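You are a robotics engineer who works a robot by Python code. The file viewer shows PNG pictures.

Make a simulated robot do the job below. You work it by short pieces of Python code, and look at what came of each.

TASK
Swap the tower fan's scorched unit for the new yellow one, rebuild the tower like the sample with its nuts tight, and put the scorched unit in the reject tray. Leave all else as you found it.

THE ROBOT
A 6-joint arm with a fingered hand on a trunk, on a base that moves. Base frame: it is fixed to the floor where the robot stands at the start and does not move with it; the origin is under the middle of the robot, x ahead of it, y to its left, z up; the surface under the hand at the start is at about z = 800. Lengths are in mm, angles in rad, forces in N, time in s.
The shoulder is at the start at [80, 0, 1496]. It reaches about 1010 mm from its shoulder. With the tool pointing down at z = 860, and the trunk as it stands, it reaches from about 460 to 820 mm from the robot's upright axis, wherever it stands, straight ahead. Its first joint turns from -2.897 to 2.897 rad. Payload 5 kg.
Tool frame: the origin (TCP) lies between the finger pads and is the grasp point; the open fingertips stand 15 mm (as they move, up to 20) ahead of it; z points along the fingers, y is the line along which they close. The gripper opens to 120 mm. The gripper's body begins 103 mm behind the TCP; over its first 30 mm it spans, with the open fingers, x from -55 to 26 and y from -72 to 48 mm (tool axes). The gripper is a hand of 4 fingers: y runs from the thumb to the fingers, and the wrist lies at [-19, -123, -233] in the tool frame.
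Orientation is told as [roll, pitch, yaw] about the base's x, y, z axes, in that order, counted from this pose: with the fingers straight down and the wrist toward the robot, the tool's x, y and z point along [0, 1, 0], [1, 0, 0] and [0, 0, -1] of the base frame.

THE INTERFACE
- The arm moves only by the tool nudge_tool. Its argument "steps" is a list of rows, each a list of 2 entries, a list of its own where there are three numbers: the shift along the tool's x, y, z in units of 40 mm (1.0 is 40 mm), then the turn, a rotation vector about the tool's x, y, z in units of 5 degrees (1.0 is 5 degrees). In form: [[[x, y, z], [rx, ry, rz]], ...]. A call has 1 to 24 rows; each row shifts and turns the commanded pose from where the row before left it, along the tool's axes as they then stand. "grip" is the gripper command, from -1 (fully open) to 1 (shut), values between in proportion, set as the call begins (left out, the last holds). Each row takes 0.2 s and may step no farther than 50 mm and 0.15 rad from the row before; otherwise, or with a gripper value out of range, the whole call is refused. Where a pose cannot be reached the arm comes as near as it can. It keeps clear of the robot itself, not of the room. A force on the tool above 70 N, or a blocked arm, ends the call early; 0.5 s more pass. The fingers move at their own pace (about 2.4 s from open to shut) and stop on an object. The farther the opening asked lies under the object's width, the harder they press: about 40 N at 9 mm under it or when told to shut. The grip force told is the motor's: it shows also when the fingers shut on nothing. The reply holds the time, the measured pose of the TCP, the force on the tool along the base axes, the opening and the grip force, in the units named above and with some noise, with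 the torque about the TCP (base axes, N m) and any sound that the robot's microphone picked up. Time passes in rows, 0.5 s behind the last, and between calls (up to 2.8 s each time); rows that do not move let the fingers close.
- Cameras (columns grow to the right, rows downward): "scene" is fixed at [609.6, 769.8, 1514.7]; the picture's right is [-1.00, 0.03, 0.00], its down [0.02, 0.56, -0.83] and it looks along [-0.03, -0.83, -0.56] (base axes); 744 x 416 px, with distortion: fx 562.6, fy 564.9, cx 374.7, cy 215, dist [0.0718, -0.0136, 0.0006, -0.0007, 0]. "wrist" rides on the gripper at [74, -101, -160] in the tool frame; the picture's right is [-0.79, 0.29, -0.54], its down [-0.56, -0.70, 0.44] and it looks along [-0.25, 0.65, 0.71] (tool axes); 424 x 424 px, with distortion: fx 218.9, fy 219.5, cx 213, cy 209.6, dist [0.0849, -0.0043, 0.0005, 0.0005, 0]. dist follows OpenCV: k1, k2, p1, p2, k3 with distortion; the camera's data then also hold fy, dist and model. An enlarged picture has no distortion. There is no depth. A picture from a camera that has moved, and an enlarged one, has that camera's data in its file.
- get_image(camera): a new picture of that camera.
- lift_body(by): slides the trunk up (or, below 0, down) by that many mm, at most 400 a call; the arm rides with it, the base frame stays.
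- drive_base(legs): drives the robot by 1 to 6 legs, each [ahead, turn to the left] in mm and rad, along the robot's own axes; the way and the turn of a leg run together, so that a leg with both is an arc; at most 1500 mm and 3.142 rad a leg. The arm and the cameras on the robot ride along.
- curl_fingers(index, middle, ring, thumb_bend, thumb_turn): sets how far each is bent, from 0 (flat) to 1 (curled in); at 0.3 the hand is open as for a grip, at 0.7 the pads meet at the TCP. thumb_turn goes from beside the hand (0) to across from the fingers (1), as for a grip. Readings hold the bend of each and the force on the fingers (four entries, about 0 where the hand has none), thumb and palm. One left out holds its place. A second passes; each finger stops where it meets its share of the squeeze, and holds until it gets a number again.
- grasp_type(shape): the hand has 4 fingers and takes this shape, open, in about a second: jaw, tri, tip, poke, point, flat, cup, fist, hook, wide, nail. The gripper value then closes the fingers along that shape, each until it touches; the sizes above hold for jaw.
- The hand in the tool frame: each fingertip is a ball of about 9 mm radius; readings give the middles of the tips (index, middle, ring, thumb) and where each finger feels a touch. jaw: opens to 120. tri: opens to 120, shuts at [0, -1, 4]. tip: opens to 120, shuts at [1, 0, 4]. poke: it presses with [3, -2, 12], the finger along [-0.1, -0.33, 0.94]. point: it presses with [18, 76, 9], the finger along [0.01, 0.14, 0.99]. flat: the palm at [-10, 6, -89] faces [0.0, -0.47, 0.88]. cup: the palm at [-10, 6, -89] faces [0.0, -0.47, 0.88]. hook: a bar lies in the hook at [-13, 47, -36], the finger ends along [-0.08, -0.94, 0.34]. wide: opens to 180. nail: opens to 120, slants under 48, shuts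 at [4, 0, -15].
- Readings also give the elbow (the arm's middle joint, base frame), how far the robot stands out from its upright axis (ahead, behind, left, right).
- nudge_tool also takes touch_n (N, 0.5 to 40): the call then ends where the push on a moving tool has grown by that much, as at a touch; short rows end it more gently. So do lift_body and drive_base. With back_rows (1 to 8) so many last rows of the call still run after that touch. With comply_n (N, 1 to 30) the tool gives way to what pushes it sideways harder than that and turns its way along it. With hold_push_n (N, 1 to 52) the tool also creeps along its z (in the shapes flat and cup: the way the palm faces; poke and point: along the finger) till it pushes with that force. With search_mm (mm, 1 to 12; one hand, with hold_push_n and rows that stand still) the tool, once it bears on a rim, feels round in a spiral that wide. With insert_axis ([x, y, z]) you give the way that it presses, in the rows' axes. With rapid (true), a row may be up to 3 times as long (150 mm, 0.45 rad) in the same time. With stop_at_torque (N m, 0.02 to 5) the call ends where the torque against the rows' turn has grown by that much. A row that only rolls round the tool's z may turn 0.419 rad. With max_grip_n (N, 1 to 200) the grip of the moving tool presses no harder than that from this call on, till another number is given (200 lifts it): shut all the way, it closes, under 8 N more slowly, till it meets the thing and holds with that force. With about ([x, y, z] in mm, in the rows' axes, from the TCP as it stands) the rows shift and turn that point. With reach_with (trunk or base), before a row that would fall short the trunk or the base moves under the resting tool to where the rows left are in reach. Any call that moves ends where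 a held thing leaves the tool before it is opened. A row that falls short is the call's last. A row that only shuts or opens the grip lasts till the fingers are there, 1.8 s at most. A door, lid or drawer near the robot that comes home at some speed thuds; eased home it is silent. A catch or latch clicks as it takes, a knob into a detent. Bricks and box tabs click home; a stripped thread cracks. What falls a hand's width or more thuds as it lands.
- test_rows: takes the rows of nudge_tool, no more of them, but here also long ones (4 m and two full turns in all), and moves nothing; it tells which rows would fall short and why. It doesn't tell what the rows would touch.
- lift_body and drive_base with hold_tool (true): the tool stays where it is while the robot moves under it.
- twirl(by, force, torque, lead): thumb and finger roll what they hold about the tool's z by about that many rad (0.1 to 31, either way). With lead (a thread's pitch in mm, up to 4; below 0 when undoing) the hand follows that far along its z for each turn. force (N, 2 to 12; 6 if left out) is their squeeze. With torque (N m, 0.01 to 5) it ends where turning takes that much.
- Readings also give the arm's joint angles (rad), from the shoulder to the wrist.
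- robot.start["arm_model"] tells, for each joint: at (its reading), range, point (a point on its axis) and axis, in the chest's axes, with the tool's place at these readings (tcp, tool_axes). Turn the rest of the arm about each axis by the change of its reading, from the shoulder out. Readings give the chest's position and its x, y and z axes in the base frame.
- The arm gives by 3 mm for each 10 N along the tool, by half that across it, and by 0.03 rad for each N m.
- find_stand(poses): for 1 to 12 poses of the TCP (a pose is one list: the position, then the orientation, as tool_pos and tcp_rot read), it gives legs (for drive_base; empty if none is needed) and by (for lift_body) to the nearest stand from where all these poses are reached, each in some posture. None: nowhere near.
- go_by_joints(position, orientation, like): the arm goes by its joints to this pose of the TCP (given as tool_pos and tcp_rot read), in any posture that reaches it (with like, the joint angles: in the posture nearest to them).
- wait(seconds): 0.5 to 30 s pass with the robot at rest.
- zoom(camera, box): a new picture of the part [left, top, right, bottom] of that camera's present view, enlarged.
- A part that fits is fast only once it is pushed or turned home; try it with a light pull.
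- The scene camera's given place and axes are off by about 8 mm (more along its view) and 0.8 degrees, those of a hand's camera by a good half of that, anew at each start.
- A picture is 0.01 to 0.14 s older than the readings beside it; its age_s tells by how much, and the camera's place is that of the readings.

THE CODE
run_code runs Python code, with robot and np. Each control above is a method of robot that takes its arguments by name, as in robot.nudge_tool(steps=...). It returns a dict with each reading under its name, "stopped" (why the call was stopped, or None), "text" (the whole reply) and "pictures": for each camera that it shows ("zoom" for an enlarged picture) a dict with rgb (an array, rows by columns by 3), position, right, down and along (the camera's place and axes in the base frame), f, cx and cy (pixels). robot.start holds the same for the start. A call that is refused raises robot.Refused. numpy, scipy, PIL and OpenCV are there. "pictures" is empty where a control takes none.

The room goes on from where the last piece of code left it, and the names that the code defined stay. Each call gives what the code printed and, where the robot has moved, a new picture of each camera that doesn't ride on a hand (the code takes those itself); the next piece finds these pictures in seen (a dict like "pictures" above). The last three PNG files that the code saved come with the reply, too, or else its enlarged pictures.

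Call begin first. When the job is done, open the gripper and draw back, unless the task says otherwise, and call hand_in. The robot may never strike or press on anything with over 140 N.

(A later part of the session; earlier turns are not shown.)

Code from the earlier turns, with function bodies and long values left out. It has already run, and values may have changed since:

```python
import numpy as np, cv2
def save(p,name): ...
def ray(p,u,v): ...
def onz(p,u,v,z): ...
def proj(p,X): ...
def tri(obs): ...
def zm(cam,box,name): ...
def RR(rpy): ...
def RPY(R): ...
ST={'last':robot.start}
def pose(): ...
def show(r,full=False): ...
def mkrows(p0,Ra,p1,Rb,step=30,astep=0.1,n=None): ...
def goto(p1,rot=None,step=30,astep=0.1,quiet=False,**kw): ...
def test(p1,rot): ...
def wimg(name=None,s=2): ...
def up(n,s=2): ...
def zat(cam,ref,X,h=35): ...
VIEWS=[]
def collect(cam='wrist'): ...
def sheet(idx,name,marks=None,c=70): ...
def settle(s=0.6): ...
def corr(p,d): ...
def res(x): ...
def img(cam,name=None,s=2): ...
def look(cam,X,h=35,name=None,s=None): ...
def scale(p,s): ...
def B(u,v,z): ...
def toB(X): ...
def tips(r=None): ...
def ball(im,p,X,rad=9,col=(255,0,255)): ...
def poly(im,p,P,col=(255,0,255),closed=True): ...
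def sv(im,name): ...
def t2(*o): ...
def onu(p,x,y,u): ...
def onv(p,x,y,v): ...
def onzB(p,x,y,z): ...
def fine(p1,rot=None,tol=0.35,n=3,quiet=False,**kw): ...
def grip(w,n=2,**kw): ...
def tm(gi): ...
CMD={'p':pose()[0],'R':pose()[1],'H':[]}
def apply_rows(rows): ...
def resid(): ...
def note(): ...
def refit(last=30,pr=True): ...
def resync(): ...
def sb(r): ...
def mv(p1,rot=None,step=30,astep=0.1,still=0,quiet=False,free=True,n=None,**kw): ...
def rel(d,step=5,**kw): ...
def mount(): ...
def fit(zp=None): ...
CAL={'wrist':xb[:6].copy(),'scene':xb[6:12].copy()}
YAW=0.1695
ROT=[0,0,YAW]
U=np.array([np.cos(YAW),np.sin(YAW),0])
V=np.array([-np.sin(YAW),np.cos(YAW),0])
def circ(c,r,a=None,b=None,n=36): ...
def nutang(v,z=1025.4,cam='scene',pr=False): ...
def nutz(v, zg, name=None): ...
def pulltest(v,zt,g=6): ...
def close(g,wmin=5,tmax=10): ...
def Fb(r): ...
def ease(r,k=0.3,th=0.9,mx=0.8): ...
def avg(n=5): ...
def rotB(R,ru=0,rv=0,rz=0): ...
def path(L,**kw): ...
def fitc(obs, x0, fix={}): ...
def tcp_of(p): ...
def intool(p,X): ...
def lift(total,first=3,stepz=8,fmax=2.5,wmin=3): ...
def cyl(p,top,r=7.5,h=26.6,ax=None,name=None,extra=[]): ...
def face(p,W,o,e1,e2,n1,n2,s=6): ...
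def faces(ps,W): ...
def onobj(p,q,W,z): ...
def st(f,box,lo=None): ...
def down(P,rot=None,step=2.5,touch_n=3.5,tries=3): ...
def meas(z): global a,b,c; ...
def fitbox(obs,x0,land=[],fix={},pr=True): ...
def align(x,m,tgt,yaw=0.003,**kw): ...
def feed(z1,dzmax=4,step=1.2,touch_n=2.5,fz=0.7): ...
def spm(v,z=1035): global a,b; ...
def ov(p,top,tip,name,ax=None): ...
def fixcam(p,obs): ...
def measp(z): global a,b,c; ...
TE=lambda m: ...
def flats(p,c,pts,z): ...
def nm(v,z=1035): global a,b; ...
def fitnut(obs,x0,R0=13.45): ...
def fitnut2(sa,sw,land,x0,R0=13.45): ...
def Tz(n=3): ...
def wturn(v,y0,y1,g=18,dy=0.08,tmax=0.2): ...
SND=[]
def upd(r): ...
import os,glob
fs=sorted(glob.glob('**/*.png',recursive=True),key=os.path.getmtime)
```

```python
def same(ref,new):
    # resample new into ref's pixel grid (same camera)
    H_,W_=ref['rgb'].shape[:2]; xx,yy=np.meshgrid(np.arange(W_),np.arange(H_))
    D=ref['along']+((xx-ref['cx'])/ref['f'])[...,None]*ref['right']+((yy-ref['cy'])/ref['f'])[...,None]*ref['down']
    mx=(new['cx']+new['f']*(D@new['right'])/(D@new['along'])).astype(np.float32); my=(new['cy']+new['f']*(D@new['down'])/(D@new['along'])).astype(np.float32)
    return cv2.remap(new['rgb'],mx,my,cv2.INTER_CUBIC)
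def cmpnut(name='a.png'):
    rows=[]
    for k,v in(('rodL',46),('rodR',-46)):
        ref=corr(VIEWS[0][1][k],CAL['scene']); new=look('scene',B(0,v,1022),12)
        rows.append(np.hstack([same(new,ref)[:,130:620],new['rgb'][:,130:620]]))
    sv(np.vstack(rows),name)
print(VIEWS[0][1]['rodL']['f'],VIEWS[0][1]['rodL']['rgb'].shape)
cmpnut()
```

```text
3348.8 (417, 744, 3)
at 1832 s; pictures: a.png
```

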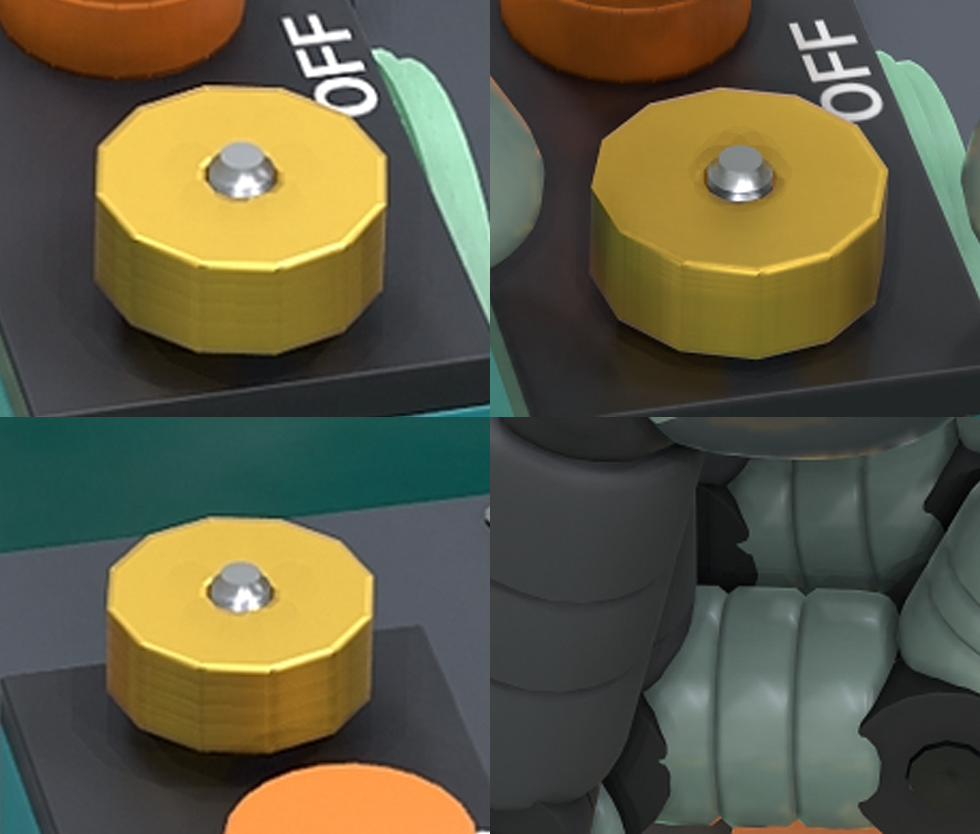

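```python
grip(40,n=3)
r=rel([0,0,18],step=3,still=1,touch_n=3.5); assert not r['stopped']
r=path([((1,46,1062),8),((1,-46,1062),15),((2.5,-45,1055),4),((1,-46.5,1048),4)],rot=ROT); refit(4)
r=down((1.3,-45.8,1027.5),ROT,step=2,touch_n=3)
r=settle(); sb(r)
a=look('scene',B(0,-45.8,1022),17,'a.png'); b=look('wrist',B(0,-45.8,1022),45,'b.png')
print(nutz(-45.6,1026))
```

```text
t 1832.5 cmd [   1.1   47.2 1026. ] err [-0.4  0.3  1.6] [-0.011  0.002  0.003] F [-0.1 -0.  -0.1] T [0.01 0.03 0.  ] w 41.0 gf 0.0 
t 1834.5 cmd [   1.1   47.2 1044. ] err [ 1.2 -1.5  0.6] [-0.011  0.002  0.003] F [ 0.5 -0.1  0.2] T [-0.   -0.01 -0.01] w 40.8 gf 0.0 
t 1835.7 cmd [   1.   46. 1062.] err [-0.2 -0.2 -0.1] [-0.01  -0.003  0.   ] F [-0.   0.5 -0.4] T [-0.02  0.   -0.02] w 40.8 gf 0.0 
t 1837.6 cmd [   1.  -46. 1062.] err [ 1.4 -0.1  0.5] [-0.008 -0.002  0.   ] F [0.4 0.3 0.6] T [ 0.   -0.03  0.06] w 40.8 gf 0.0 
t 1838.3 cmd [   2.5  -45.  1055. ] err [ 0.4 -0.8 -0.5] [-0.01  -0.001  0.001] F [0.3 0.2 1.1] T [0.01 0.01 0.  ] w 40.8 gf 0.1 
t 1839.1 cmd [   1.   -46.5 1048. ] err [ 1.9 -0.8 -0.6] [-0.008 -0.002  0.   ] F [-0.4 -0.4  0.8] T [ 0.03 -0.01  0.01] w 40.8 gf 0.1 
refit 4 [ 0.9361 -0.3143 -0.175  -0.0085 -0.002   0.0009] rms [0.7591 0.28   0.5807 0.0011 0.0008 0.    ]
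t 1841.7 cmd [   1.3  -45.8 1027.5] err [-1.4 -0.9 -0.6] [-0.001  0.004  0.   ] F [ 0.4 -0.5  0.2] T [0. 0. 0.] w 40.8 gf 0.1 
t 1842.3 cmd [   1.3  -45.8 1027.5] err [-1.4 -0.9 -0.6] [-0.001  0.004  0.   ] F [-0.2 -0.  -0.1] T [-0.02  0.01 -0.01] w 40.8 gf 0.0 
(np.float64(1026.29), np.float64(1017.29))
at 1842 s; pictures: scene, a.png, b.png
```

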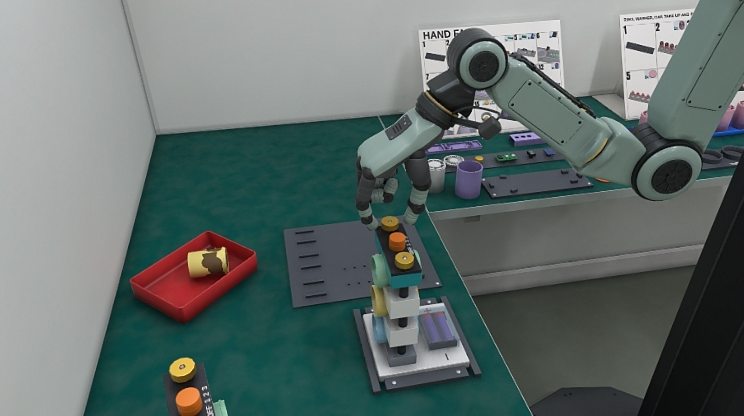

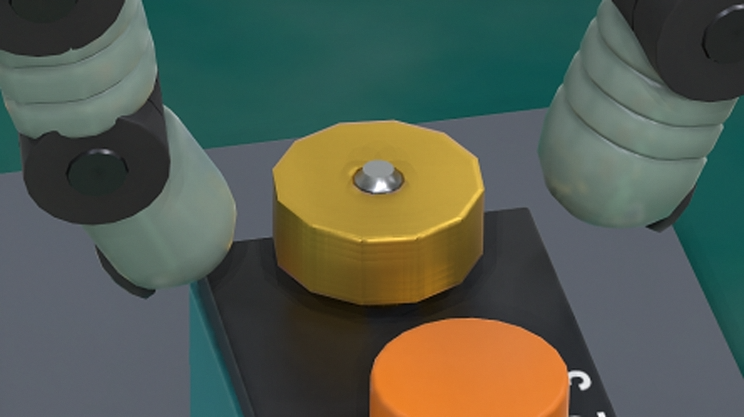

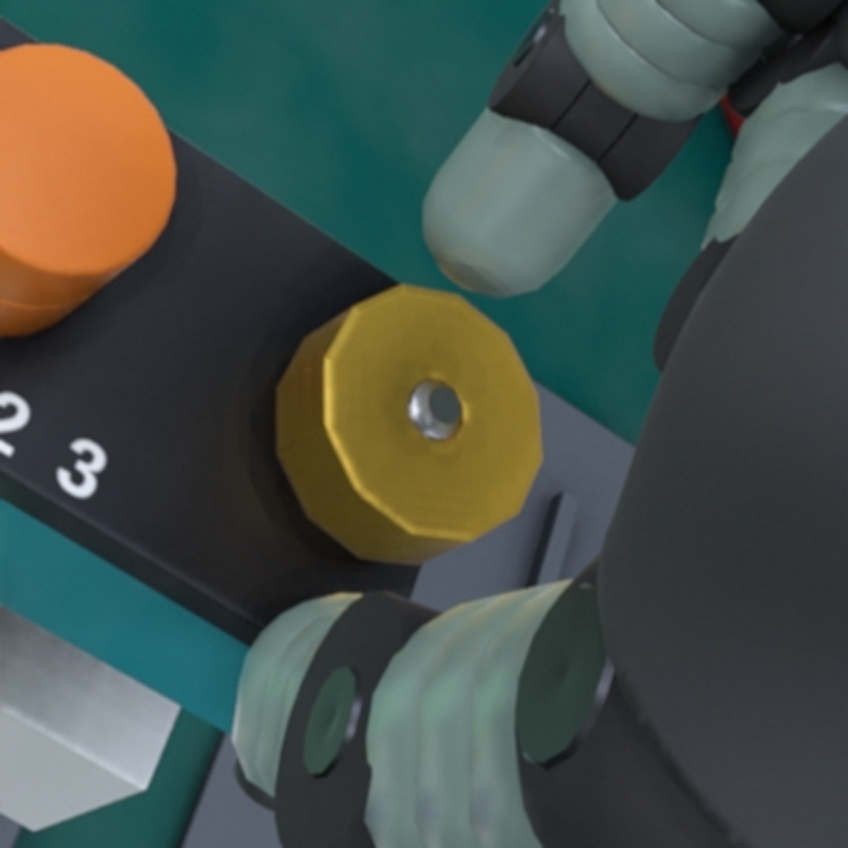

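```python
rel([0.7,0.3,0],step=0.5,still=2,free=False)
for k in range(2):
    r=upd(robot.twirl(by=2.2,force=5)); print(r['fingers rolled'],r['stopped'],r['width']); sb(r)
    z=nutz(-45.6,1026,'c.png'); print(z)
    if r['stopped']: break
cmpnut()
```

```text
t 1843.2 cmd [   2.   -45.5 1027.5] err [-1.1  0.9  0.5] [-0.001  0.004  0.   ] F [ 0.   0.4 -0.1] T [-0.02  0.01 -0.01] w 40.8 gf 0.1 
2.182 None 24.0
t 1856.3 cmd [   2.   -45.5 1027.5] err [-1.2  0.9  0.6] [-0.001  0.004  0.   ] F [-0.1  0.1  0.1] T [-0.02  0.05 -0.02] w 24.0 gf 0.0 
(np.float64(1025.97), np.float64(1016.97))
1.414 it turns too hard, or the strokes slip, at about 0.11 N m 29.7
t 1863.3 cmd [   2.   -45.5 1027.5] err [-1.2  1.   0.6] [-0.001  0.004  0.   ] F [-0.9 -0.2  0.1] T [0.   0.01 0.  ] w 29.7 gf 0.2 STOP it turns too hard, or the strokes slip, at about 0.11 N m
(np.float64(1025.65), np.float64(1016.65))
at 1863 s; pictures: scene, c.png, a.png
```

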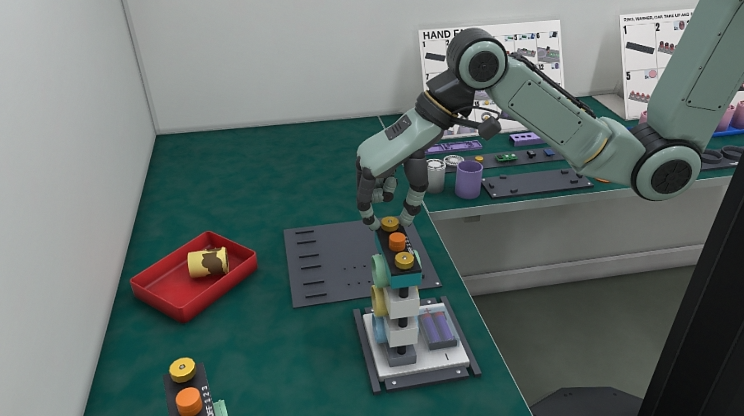

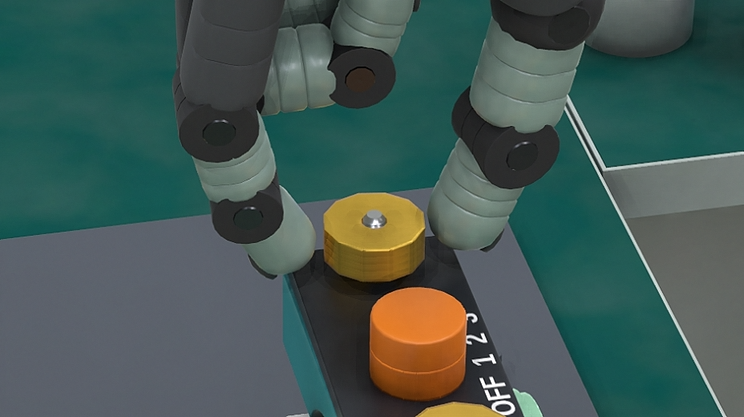

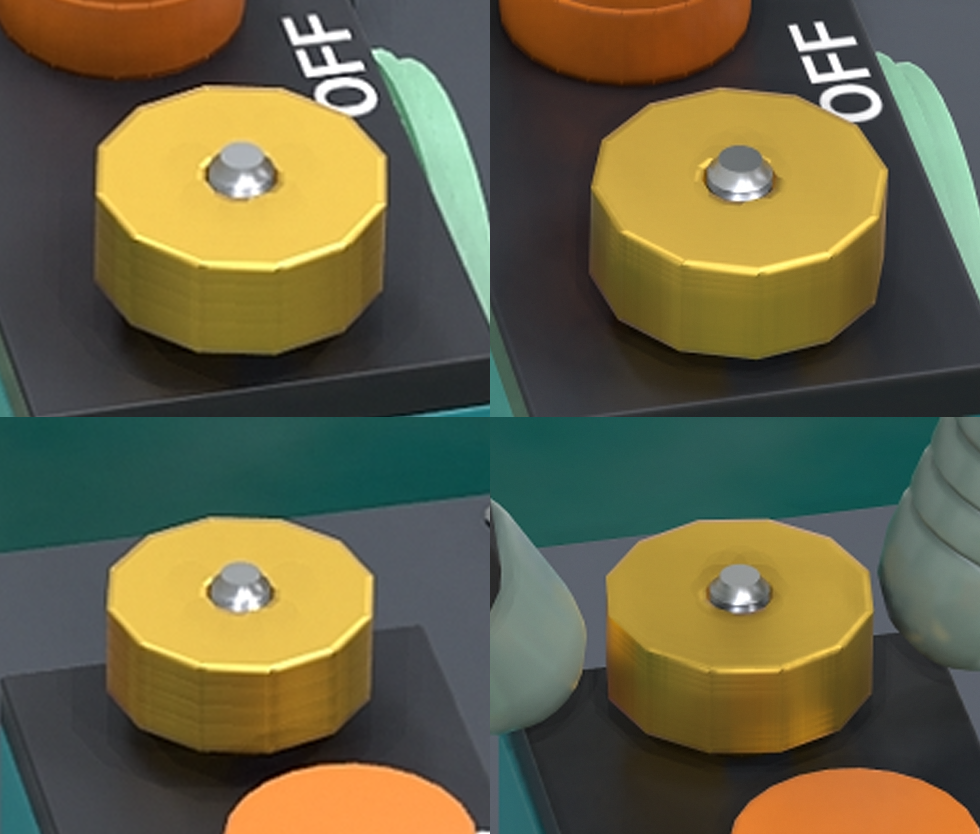

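```python
def nutphase(im):
    # 12-fold phase of the near top edge in the rectified picture
    g=im.astype(float).sum(2); n=g.shape[0]
    m=(im[...,0].astype(int)-im[...,2]<25)&(g>330)  # rod
    th=np.radians(np.arange(-50,51,1.0)); cx,cy=103,110; out=[]
    rr=np.arange(70,90,0.25)
    for t in th:
        v=cv2.remap(g.astype(np.float32),(cx+rr*np.sin(t)).astype(np.float32)[None],(cy-rr*np.cos(t)).astype(np.float32)[None],cv2.INTER_LINEAR)[0]
        out.append(rr[np.argmin(np.gradient(cv2.GaussianBlur(v[None],(0,0),3)[0]))])
    out=np.array(out); A=np.c_[np.ones_like(th),np.sin(th),np.cos(th),np.sin(2*th),np.cos(12*th),np.sin(12*th)]
    k=np.linalg.lstsq(A,out,rcond=None)[0]; return np.arctan2(k[5],k[4])/12, np.hypot(k[4],k[5])
def wturn(v,y0,y1,g=18,dy=0.08,tmax=0.2):
    grip(36,n=3,max_grip_n=g)
    mv(CMD['p'],[0,0,YAW+y0],still=2,free=False)
    T0=Tz(4); ims=[nutang(v)]; print('T0 %.3f'%T0,'phase %.3f %.2f'%nutphase(ims[-1]))
    r=close(g)
    y=y0
    while y>y1+1e-3:
        y=max(y1,y-dy); d=ease(r)
        r=mv(CMD['p']+d[0]*U+d[1]*V,[0,0,YAW+y],still=1,free=False,quiet=True); st=r['stopped']; Ti=r['wrist_torque'][2]
        T=Tz(2); r=ST['last']; ims.append(nutang(v))
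        print('yaw %.2f Ti %.2f T %.3f'%(y,Ti,T),'F',Fb(r).round(1),'w',r['width'],'ff',r['finger forces'][0],'phase %.3f %.2f'%nutphase(ims[-1]))
        if (Ti+2*T)/3>tmax or st or SND: break
    ims=ims[:1]+ims[-9:] if len(ims)>10 else ims+[ims[-1]*0]*(10-len(ims))
    sv(np.vstack([np.hstack(ims[:5]),np.hstack(ims[5:10])]),'a.png')
    return y
grip(36,n=3); rel([0,0,-0.8],step=0.4,still=1,free=False)
y=wturn(-46,0.55,-0.5,g=22,tmax=0.19)
print(nutz(-45.6,1025.5,'c.png'))
```

```text
t 1864.0 cmd [   2.   -45.5 1027.5] err [-1.2  1.   0.6] [-0.001  0.004  0.   ] F [ 0.  -0.1  0.3] T [-0.01 -0.02  0.  ] w 35.7 gf 0.0 
t 1864.7 cmd [   2.   -45.5 1026.7] err [-1.4  1.6  0.6] [-0.001  0.004  0.   ] F [0.  0.2 0. ] T [0.04 0.   0.  ] w 35.7 gf 0.0 
t 1865.4 cmd [   2.   -45.5 1026.7] err [-1.5  1.7  0.6] [-0.001  0.004  0.   ] F [-0.  -0.  -0.4] T [0. 0. 0.] w 35.7 gf 0.0 
t 1867.1 cmd [   2.   -45.5 1026.7] err [-1.8  1.2  0.7] [ 0.002 -0.001  0.005] F [-0.2  0.1 -0.2] T [ 0.01 -0.01 -0.02] w 35.8 gf 0.0 
T0 0.000 phase -0.070 0.95
t 1872.5 cmd [   2.   -45.5 1026.7] err [-1.3  2.1  0.8] [ 0.005 -0.002  0.001] F [ 1.   2.3 -0.1] T [ 0.03 -0.11 -0.03] w 20.0 gf 21.9 
 ff [18.4, 0.0, 0.1, 0.0, 18.3, 0.0] tips [[3.9, 18.2, 4.5], [-10.7, -1.1, -69.4], [-33.2, -4.8, -77.7], [1.1, -19.7, 3.1]] touch [[1.1, 13.8, 5.0], None, None, [-1.3, -12.7, 3.0]]
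yaw 0.47 Ti 0.04 T 0.040 F [ 0.7  0.5 -0. ] w 21.2 ff 9.5 phase -0.145 0.95
yaw 0.39 Ti 0.06 T 0.010 F [ 0.2 -0.6  0.2] w 20.8 ff 17.7 phase -0.118 0.95
yaw 0.31 Ti 0.08 T 0.075 F [-0.3  0.5  0.6] w 20.2 ff 18.4 phase -0.081 1.23
yaw 0.23 Ti 0.08 T 0.085 F [ 0.4  0.4 -0.1] w 19.8 ff 18.8 phase -0.016 0.84
yaw 0.15 Ti 0.10 T 0.100 F [ 0.4 -0.7 -0.3] w 19.9 ff 18.8 phase 0.059 0.74
yaw 0.07 Ti 0.11 T 0.125 F [ 2.1 -0.6  0.7] w 19.8 ff 20.4 phase 0.127 0.80
yaw -0.01 Ti 0.07 T 0.075 F [0.  1.1 0.2] w 19.4 ff 19.1 phase 0.209 0.60
yaw -0.09 Ti 0.12 T 0.115 F [-0.4  0.7 -0.3] w 19.4 ff 19.2 phase -0.239 0.69
yaw -0.17 Ti 0.10 T 0.100 F [-0.5  0.4 -0.1] w 19.9 ff 19.6 phase -0.182 0.90
yaw -0.25 Ti 0.11 T 0.100 F [-0.3  0.1 -0.3] w 19.5 ff 20.0 phase -0.069 1.10
yaw -0.33 Ti 0.13 T 0.105 F [-0.1 -0.4 -0.2] w 19.4 ff 20.2 phase 0.058 1.16
yaw -0.41 Ti 0.15 T 0.135 F [0.  0.8 0.2] w 19.4 ff 20.2 phase 0.135 1.52
yaw -0.49 Ti 0.13 T 0.105 F [0.6 0.2 0.5] w 19.4 ff 20.6 phase 0.235 1.42
yaw -0.50 Ti 0.13 T 0.115 F [0.3 0.2 0. ] w 19.4 ff 20.4 phase -0.250 1.22
(np.float64(1025.97), np.float64(1016.65))
at 1898 s; pictures: scene, a.png, c.png
```

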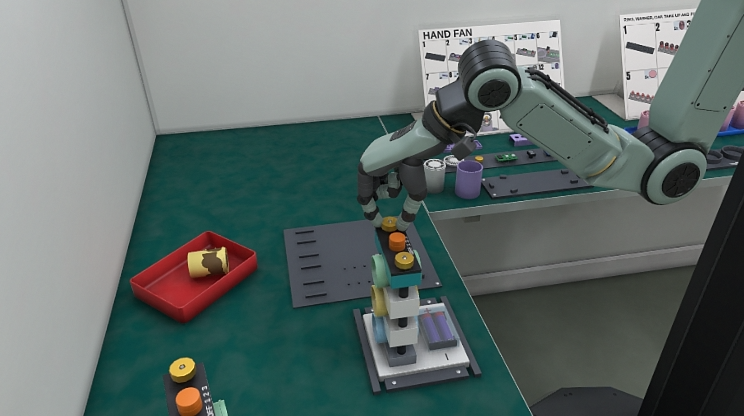

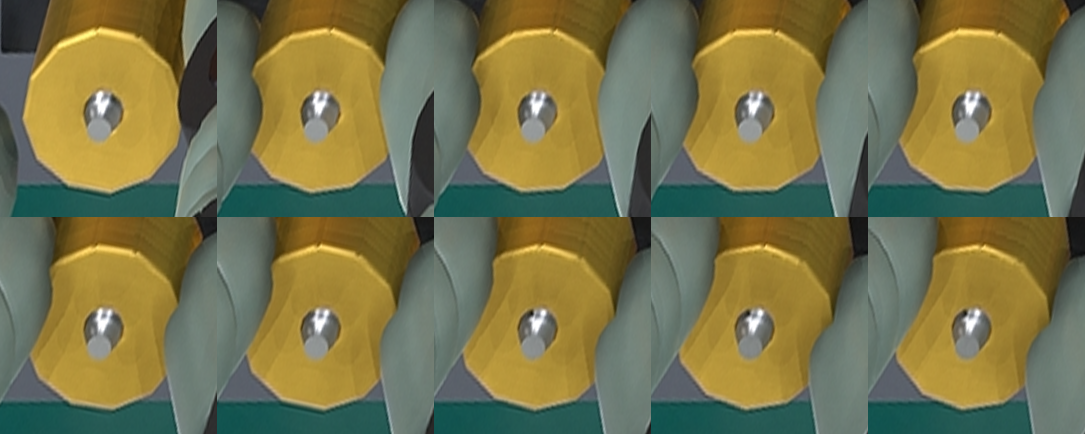

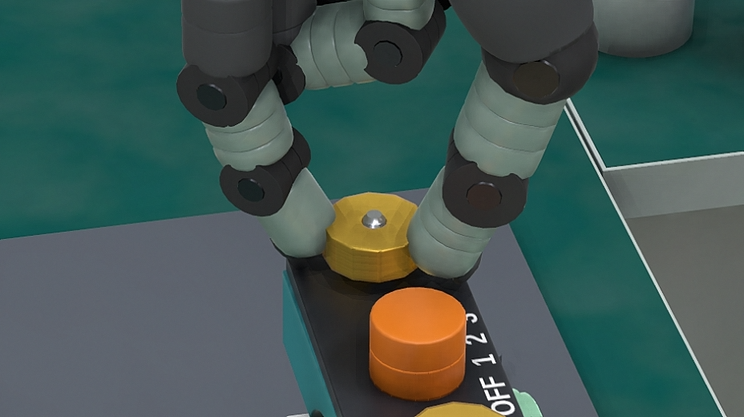

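```python
def depth(p,v):
    im=p['rgb'].astype(float); x,y=proj(p,B(-0.8,v,1025.3)); s=p['f']/np.linalg.norm(B(0,v,1025)-p['position'])
    yel=np.clip(((im[...,0]+im[...,1])/2-im[...,2]-15)/25,0,1)*(im[...,1]>0.5*im[...,0])
    x0,x1=int(x-5*s),int(x+5*s)
    col=yel[:,x0:x1]
    ytop=y-6*s; k0,k1=int(y-10.5*s),int(y-4*s); far=k1-col[k0:k1].sum(0).mean()
    k0,k1=int(y+12*s),int(y+18.3*s); near=k0+col[k0:k1].sum(0).mean()
    return far,near,s
def nd(v):
    p=look('scene',B(0,v,1022),12); return p
grip(38,n=3); mv(CMD['p'],ROT,still=2,free=False)
PR1=nd(-46); save(PR1,'b.png')
y=wturn(-46,0.55,-0.5,g=22,tmax=0.19)
grip(38,n=3); mv(CMD['p'],ROT,still=2,free=False)
PR2=nd(-46); save(PR2,'c.png')
ref=corr(VIEWS[0][1]['rodR'],CAL['scene']); PR0=dict(PR2); PR0['rgb']=same(PR2,ref)
for p in(PR0,PR1,PR2): print(np.round(depth(p,-46),2))
```

```text
t 1900.0 cmd [   2.9  -44.5 1026.7] err [0.2 2.1 1.3] [0.007 0.002 0.002] F [0.1 0.  0.2] T [-0.01 -0.06 -0.03] w 41.8 gf 0.1 
t 1901.6 cmd [   2.9  -44.5 1026.7] err [-0.6  1.5  0.7] [0.001 0.004 0.007] F [-0.3  0.2  0. ] T [0.   0.   0.02] w 41.8 gf 0.1 
t 1902.8 cmd [   2.9  -44.5 1026.7] err [-0.6  1.3  0.7] [0.001 0.004 0.005] F [-0.  -0.  -0.1] T [ 0.01  0.02 -0.01] w 36.8 gf 0.0 
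t 1904.5 cmd [   2.9  -44.5 1026.7] err [-0.4 -0.4 -0.7] [-0.    -0.001  0.009] F [-0.2  0.1 -0.4] T [ 0.04 -0.01 -0.01] w 36.9 gf 0.0 
T0 0.005 phase 0.122 0.60
t 1908.8 cmd [   2.9  -44.5 1026.7] err [-0.4 -0.6 -1. ] [-0.001 -0.003  0.002] F [-0.8  0.4  0.5] T [ 0.02 -0.   -0.07] w 22.7 gf 21.7 
 ff [16.8, 0.0, 0.1, 0.0, 18.7, 0.1] tips [[4.1, 19.4, 5.2], [-10.8, -2.9, -69.0], [-32.5, -5.9, -77.7], [1.0, -20.3, 2.9]] touch [[1.1, 12.9, 5.3], None, None, [-1.2, -12.5, 3.2]]
yaw 0.47 Ti 0.03 T 0.030 F [-0.4 -0.2 -0.1] w 22.0 ff 8.2 phase 0.209 0.30
yaw 0.39 Ti 0.07 T 0.030 F [-0.1 -0.2  0.2] w 22.4 ff 11.0 phase -0.257 0.18
yaw 0.31 Ti 0.10 T 0.055 F [ 0.5 -0.5  0.1] w 20.7 ff 19.2 phase 0.067 0.47
yaw 0.23 Ti 0.14 T 0.115 F [-0.5  0.5  0.1] w 20.8 ff 18.8 phase 0.113 0.84
yaw 0.15 Ti 0.13 T 0.115 F [0.1 0.1 0.1] w 20.9 ff 18.8 phase 0.247 0.79
yaw 0.07 Ti 0.13 T 0.135 F [-0.5 -1.6 -0.1] w 21.5 ff 20.2 phase -0.186 0.89
yaw -0.01 Ti 0.14 T 0.140 F [-0.3 -0.4  0.3] w 21.4 ff 20.0 phase -0.082 1.05
yaw -0.09 Ti 0.12 T 0.130 F [ 0.  -0.2 -0.2] w 21.4 ff 19.9 phase -0.064 0.95
yaw -0.17 Ti 0.14 T 0.135 F [-0.7 -0.9  0.6] w 21.4 ff 19.6 phase 0.026 0.79
yaw -0.25 Ti 0.14 T 0.155 F [-1.1 -2.3  0.3] w 21.4 ff 19.2 phase 0.062 0.71
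yaw -0.33 Ti 0.16 T 0.150 F [-0.6  0.3  0.5] w 21.4 ff 19.0 phase 0.151 0.76
yaw -0.41 Ti 0.14 T 0.150 F [-0.6  1.7  0.2] w 21.4 ff 18.8 phase 0.200 1.71
yaw -0.49 Ti 0.15 T 0.160 F [-0.4  0.5 -0.2] w 21.4 ff 19.1 phase -0.253 1.72
yaw -0.50 Ti 0.13 T 0.125 F [-0.7 -0.   0.4] w 21.4 ff 18.8 phase -0.236 1.85
t 1937.6 cmd [   2.6  -45.1 1026.7] err [-0.1 -0.1  1.6] [0.004 0.003 0.004] F [ 0.   0.1 -0.5] T [-0.03 -0.01  0.  ] w 39.6 gf 0.0 
t 1939.1 cmd [   2.6  -45.1 1026.7] err [0.1 0.3 1.5] [0.003 0.005 0.005] F [-0.2  0.8  0.2] T [0.   0.   0.02] w 39.6 gf 0.1 
[101.72 337.76  10.11]
[104.52 337.97  10.11]
[105.14 338.58  10.11]
at 1939 s; pictures: scene, b.png, a.png, c.png
```

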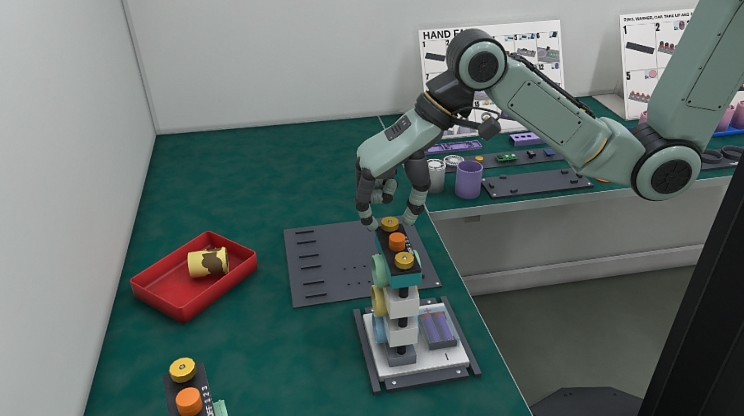

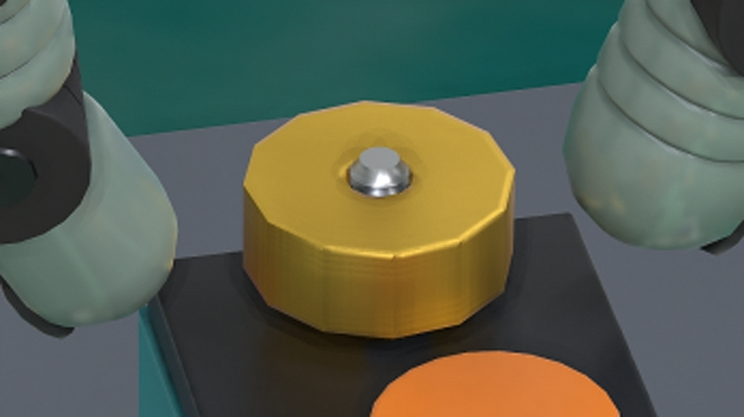

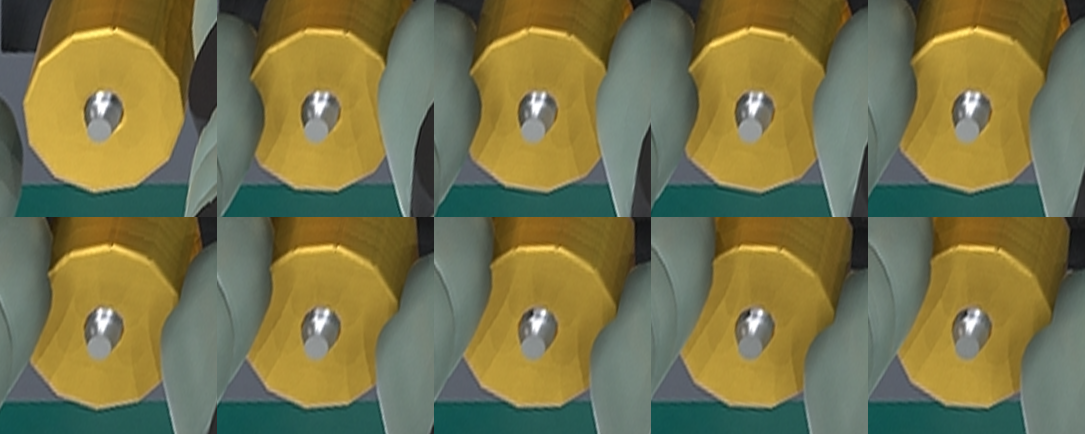

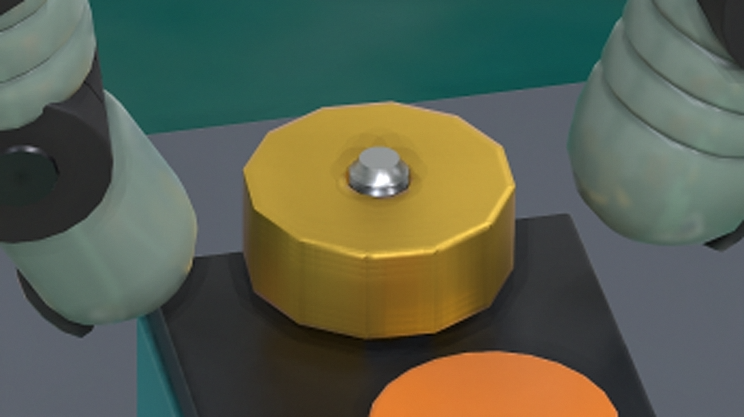

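```python
def depth(p,v):
    im=p['rgb'].astype(float); s=p['f']/np.linalg.norm(B(0,v,1025)-p['position'])
    x,y=proj(p,B(-0.4,v,1025.3)); x=int(round(x)); y=int(round(y))
    sat=((im[...,0]+im[...,1])/2-im[...,2])/(im.sum(2)/3+10)
    # rod: grey blob round the centre
    sub=sat[y-45:y+30,x-50:x+50]<0.3
    from scipy import ndimage
    L,n=ndimage.label(sub); k=np.argmax([(L==i).sum() for i in range(1,n+1)])+1; ys,xs=np.nonzero(L==k); xc=x-50+int(round(xs.mean())); y0=y-45+ys.min()
    def edge(xa,xb,ya,yb):
        pr=sat[ya:yb,xa:xb]; hi=np.median(pr[:2]); lo=np.median(pr[-2:]); return ya+np.clip((pr-lo)/(hi-lo),0,1).sum(0).mean()
    rod=edge(xc-6,xc+7,y0-7,y0+8)
    m=sat[:,xc-45:xc+46]>0.45; rows=np.nonzero(m.mean(1)>0.5)[0]; rows=rows[(rows>y-11*s)&(rows<y+19*s)]
    far=edge(xc-45,xc+46,rows.min()-12,rows.min()+14); near=edge(xc-45,xc+46,rows.max()-14,rows.max()+12)
    return np.round([xc,rod,far,near,((far+near)/2-rod)/s/0.84],2)
for p in(PR0,PR1,PR2): print(depth(p,-46))
PL1=nd(46); ref=corr(VIEWS[0][1]['rodL'],CAL['scene']); PL0=dict(PL1); PL0['rgb']=same(PL1,ref)
for p in(PL0,PL1): print(depth(p,46))
sv(np.vstack([np.hstack([cv2.resize(p['rgb'][125:215,310:450],None,fx=3,fy=3,interpolation=cv2.INTER_CUBIC) for p in L]) for L in((PR0,PR1,PR2),(PL0,PL1,PL1))]),'a.png')
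```

```text
[370.   145.08 101.89 340.4    8.96]
[379.   146.95 104.69 340.38   8.9 ]
[379.   146.68 105.23 341.11   9.01]
[371.   141.94  86.98 356.49   8.62]
[378.   145.01  90.79 358.06   8.58]
at 1939 s; pictures: a.png
```

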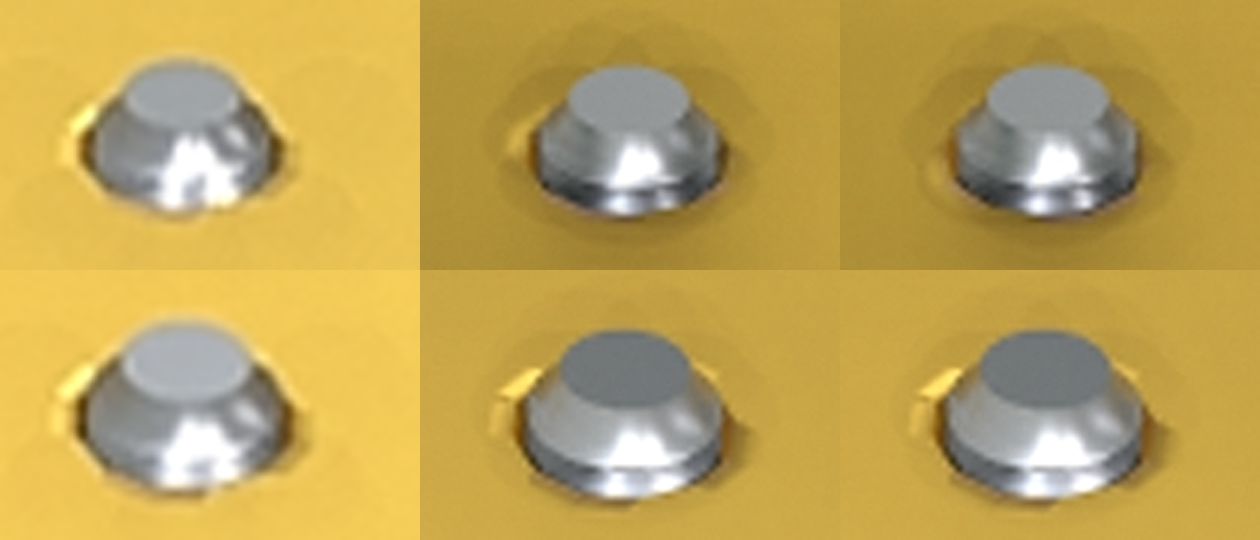

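```python
rel([0,0,-0.4],step=0.4,still=1,free=False)
y=wturn(-46,0.55,-0.5,g=24,tmax=0.2)
grip(38,n=3); mv(CMD['p'],ROT,still=2,free=False)
PR3=nd(-46); save(PR3,'c.png'); print(depth(PR3,-46),SND)
```

```text
t 1939.8 cmd [   2.6  -45.1 1026.3] err [0.1 0.3 2. ] [0.001 0.005 0.003] F [0.7 0.2 0.2] T [0.01 0.02 0.01] w 39.6 gf 0.1 
t 1940.6 cmd [   2.6  -45.1 1026.3] err [0.1 0.2 1.9] [0.001 0.005 0.003] F [-0.2  0.2  0. ] T [ 0.03  0.04 -0.02] w 33.4 gf 0.1 
t 1942.3 cmd [   2.6  -45.1 1026.3] err [-1.3  0.6  0.1] [0.003 0.008 0.006] F [-0.1  0.8 -0.5] T [0.01 0.02 0.01] w 33.4 gf 0.1 
T0 0.000 phase -0.175 1.07
t 1947.2 cmd [   2.6  -45.1 1026.3] err [-0.1  0.4 -0. ] [0.005 0.007 0.008] F [2.6 1.4 0.3] T [ 0.04 -0.04  0.16] w 16.4 gf 23.8 
 ff [24.3, 0.0, 0.0, 0.0, 21.5, 0.0] tips [[2.1, 18.5, 4.5], [-11.0, -3.6, -69.8], [-33.9, -4.9, -77.3], [1.8, -20.0, 2.5]] touch [[2.3, 11.4, 4.9], None, None, [1.3, -12.8, 3.3]]
yaw 0.47 Ti 0.14 T 0.140 F [ 0.5 -0.6 -0.3] w 16.4 ff 22.7 phase 0.210 0.88
yaw 0.39 Ti 0.15 T 0.145 F [-0.5 -2.7  0.4] w 16.4 ff 21.7 phase -0.212 1.26
yaw 0.31 Ti 0.14 T 0.155 F [-0.4 -0.2  0.1] w 16.4 ff 22.7 phase -0.152 0.77
yaw 0.23 Ti 0.19 T 0.185 F [-0.6 -0.7 -0.1] w 16.4 ff 22.2 phase -0.107 0.62
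yaw 0.15 Ti 0.16 T 0.135 F [-1.2 -0.  -0. ] w 16.4 ff 21.9 phase -0.040 0.96
yaw 0.07 Ti 0.17 T 0.165 F [ 2.  -0.2  0.2] w 16.4 ff 23.6 phase 0.015 0.92
yaw -0.01 Ti 0.15 T 0.165 F [-0.8  0.1 -0. ] w 16.4 ff 22.2 phase 0.084 0.82
yaw -0.09 Ti 0.15 T 0.150 F [-1.4 -1.8 -0.2] w 16.4 ff 22.1 phase 0.178 0.70
yaw -0.17 Ti 0.18 T 0.170 F [-0.6  0.3 -0.2] w 16.4 ff 22.1 phase -0.250 0.84
yaw -0.25 Ti 0.18 T 0.195 F [-0.4 -0.6 -0.4] w 16.4 ff 22.9 phase -0.142 1.09
yaw -0.33 Ti 0.20 T 0.175 F [-1.2  0.  -0.2] w 16.5 ff 22.5 phase 0.035 0.83
yaw -0.41 Ti 0.19 T 0.175 F [-1.  -0.1 -0.6] w 16.5 ff 22.2 phase 0.107 1.16
yaw -0.49 Ti 0.18 T 0.110 F [ 0.3 -0.3  0.2] w 16.4 ff 22.3 phase 0.216 1.12
yaw -0.50 Ti 0.13 T 0.130 F [1.3 0.2 0. ] w 16.8 ff 24.1 phase 0.219 1.03
t 1976.0 cmd [   2.5  -46.1 1026.3] err [-2.3  0.  -1. ] [ 0.002 -0.002  0.002] F [ 0.4 -0.1 -0.5] T [-0.01 -0.03  0.02] w 39.7 gf 0.0 
t 1977.7 cmd [   2.5  -46.1 1026.3] err [-1.9 -0.  -1. ] [-0.     0.002  0.004] F [0.1 0.4 0.2] T [ 0.    0.01 -0.03] w 39.7 gf 0.0 
[378.   146.16 105.6  341.58   9.12] []
at 1978 s; pictures: scene, a.png, c.png
```

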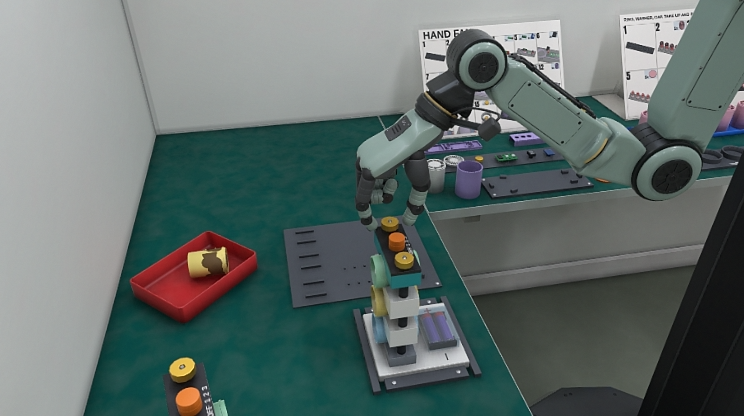

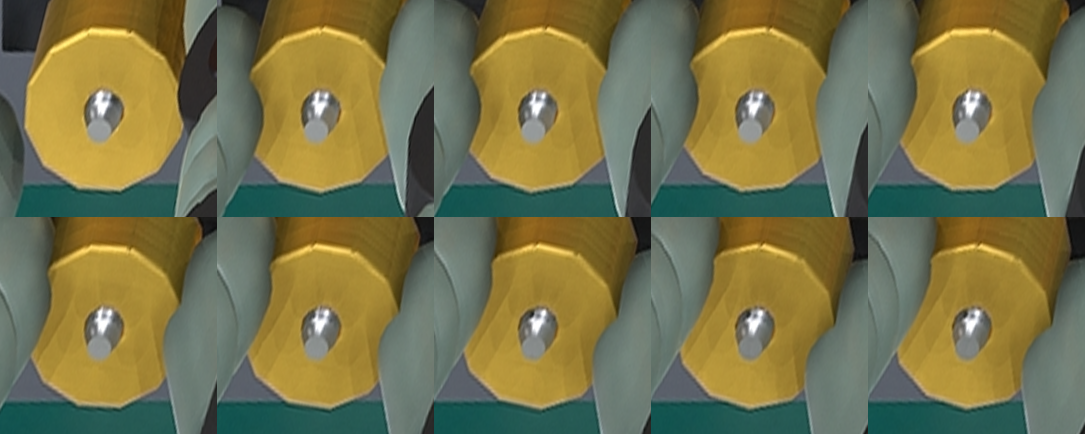

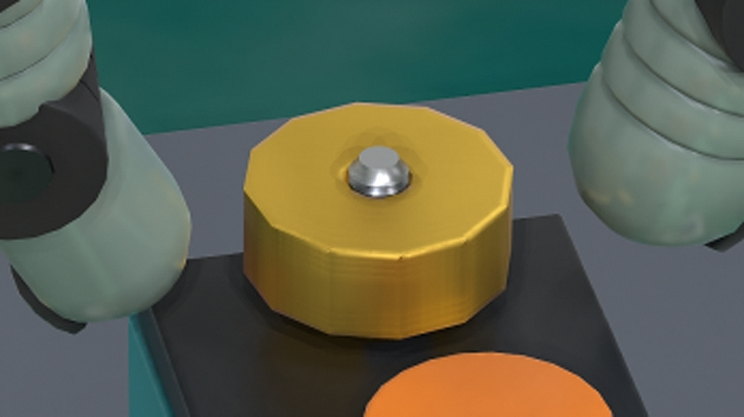

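```python
grip(40,n=2)
r=rel([0,0,18],step=3,still=1,touch_n=3.5); assert not r['stopped']
r=path([((1,-46,1062),8),((1,46,1062),15),((2.5,47,1055),4),((1,45.5,1048),4)],rot=ROT); refit(4)
r=down((1.8,46.5,1027),ROT,step=2,touch_n=3)
r=settle(); sb(r)
b=look('wrist',B(0,46,1022),45,'b.png')
print(depth(nd(46),46))
y=wturn(46,0.55,-0.5,g=24,tmax=0.19)
grip(38,n=3); mv(CMD['p'],ROT,still=2,free=False)
PL2=nd(46); save(PL2,'c.png'); print(depth(PL2,46),SND)
```

```text
t 1978.3 cmd [   2.5  -46.1 1026.3] err [-1.9 -0.  -1. ] [-0.     0.002  0.002] F [ 0.6  0.  -0.3] T [-0.03  0.02  0.  ] w 41.2 gf 0.1 
t 1979.9 cmd [   2.5  -46.1 1044.3] err [-0.7 -0.1 -0.5] [-0.001  0.003  0.001] F [-0.7  0.3  0.7] T [-0.01 -0.01 -0.02] w 41.2 gf 0.1 
t 1980.8 cmd [   1.  -46. 1062.] err [-0.4  0.3  0.6] [-0.001  0.003  0.001] F [-0.6  1.   0.2] T [ 0.01 -0.   -0.04] w 41.2 gf 0.0 
t 1982.8 cmd [   1.   46. 1062.] err [-0.5  1.2  0.6] [-0.001  0.003  0.001] F [-0.7  0.7  0.6] T [ 0.03 -0.01 -0.01] w 41.2 gf 0.0 
t 1983.4 cmd [   2.5   47.  1055. ] err [-1.4  0.8  1.2] [-0.001  0.004  0.001] F [-0.6 -0.1 -0.1] T [ 0.03 -0.01  0.02] w 41.2 gf 0.0 
t 1984.3 cmd [   1.    45.5 1048. ] err [-0.8 -0.3 -0.9] [-0.001  0.003  0.001] F [-0.2 -0.5  0.4] T [-0.01  0.02 -0.01] w 41.2 gf 0.0 
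refit 4 [-0.8542  0.3449  0.375  -0.0007  0.0032  0.0016] rms [0.371  0.5414 0.7763 0.0001 0.0004 0.    ]
t 1986.9 cmd [   1.8   46.5 1027. ] err [ 0.9 -1.6  1.2] [-0.001  0.003  0.001] F [-0.4  0.7 -0.7] T [ 0.02  0.02 -0.03] w 41.2 gf 0.1 
t 1987.5 cmd [   1.8   46.5 1027. ] err [ 0.8 -1.6  1.1] [-0.001  0.003  0.001] F [0.1 0.1 0.2] T [0.   0.01 0.  ] w 41.2 gf 0.1 
[376.   144.23  90.82 357.77   8.65]
t 1988.5 cmd [   1.8   46.5 1027. ] err [ 0.9 -1.6  1.1] [-0.001  0.003  0.001] F [-0.  -0.1  0.2] T [ 0.03  0.04 -0.03] w 33.1 gf 0.1 
t 1990.2 cmd [   1.8   46.5 1027. ] err [-0.1 -0.4  0.8] [ 0.008 -0.003  0.007] F [0.3 0.2 0.1] T [-0.03  0.01 -0.01] w 33.1 gf 0.0 
T0 0.013 phase 0.171 0.74
t 1994.9 cmd [   1.8   46.5 1027. ] err [ 1.3 -1.7  0.1] [ 0.011 -0.005  0.004] F [ 5.1 -2.7 -0.2] T [-0.02 -0.05  0.08] w 17.6 gf 23.9 
 ff [24.6, 0.0, 0.0, 0.0, 21.2, 0.0] tips [[2.1, 19.3, 5.0], [-11.2, -2.6, -69.2], [-33.1, -4.4, -77.0], [4.8, -18.1, 2.6]] touch [[3.0, 13.7, 4.4], None, None, [5.2, -12.1, 3.0]]
yaw 0.47 Ti 0.04 T 0.025 F [-0.   2.8  0.1] w 17.5 ff 22.1 phase 0.028 0.63
yaw 0.39 Ti 0.06 T -0.025 F [-0.6  1.7 -0.1] w 17.4 ff 21.5 phase -0.083 0.49
yaw 0.31 Ti 0.13 T 0.085 F [0.4 1.9 0. ] w 18.4 ff 22.5 phase 0.156 1.02
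yaw 0.23 Ti 0.07 T 0.095 F [-1.5  1.7 -0.1] w 17.7 ff 22.3 phase 0.162 0.89
yaw 0.15 Ti 0.10 T 0.085 F [-1.4  0.7 -0. ] w 17.6 ff 22.8 phase 0.201 0.75
yaw 0.07 Ti 0.11 T 0.130 F [-1.1 -0.4  0. ] w 17.6 ff 22.4 phase -0.210 1.02
yaw -0.01 Ti 0.12 T 0.135 F [ 2.1 -1.  -0. ] w 17.7 ff 23.9 phase -0.136 0.94
yaw -0.09 Ti 0.11 T 0.120 F [-0.5 -0.7 -0.2] w 17.6 ff 22.6 phase -0.066 0.96
yaw -0.17 Ti 0.13 T 0.160 F [-1.1 -0.  -0.1] w 17.7 ff 22.4 phase 0.022 1.02
yaw -0.25 Ti 0.14 T 0.160 F [-0.8  0.   0.2] w 17.7 ff 22.5 phase 0.108 0.83
yaw -0.33 Ti 0.15 T 0.140 F [-0.7 -0.2 -0.2] w 17.6 ff 22.5 phase 0.190 1.78
yaw -0.41 Ti 0.17 T 0.150 F [-1.1  0.   0. ] w 17.6 ff 22.6 phase 0.217 2.10
yaw -0.49 Ti 0.22 T 0.135 F [ 1.8 -0.6  0.2] w 17.6 ff 23.9 phase -0.238 1.88
yaw -0.50 Ti 0.11 T 0.160 F [ 0.1 -0.6  0.2] w 17.6 ff 23.1 phase -0.211 1.77
t 2024.2 cmd [   1.9   47.8 1027. ] err [-0.3 -1.   0.5] [ 0.004 -0.003  0.004] F [-0.  -0.1 -0.5] T [ 0.02  0.02 -0.02] w 38.5 gf 0.2 
t 2025.7 cmd [   1.9   47.8 1027. ] err [-0.8 -1.1  1.5] [0.004 0.002 0.   ] F [ 0.3 -0.1  0.4] T [-0.03  0.01 -0.02] w 38.5 gf 0.1 
[375.   146.33  93.81 360.75   8.75] []
at 2026 s; pictures: scene, b.png, a.png, c.png
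```

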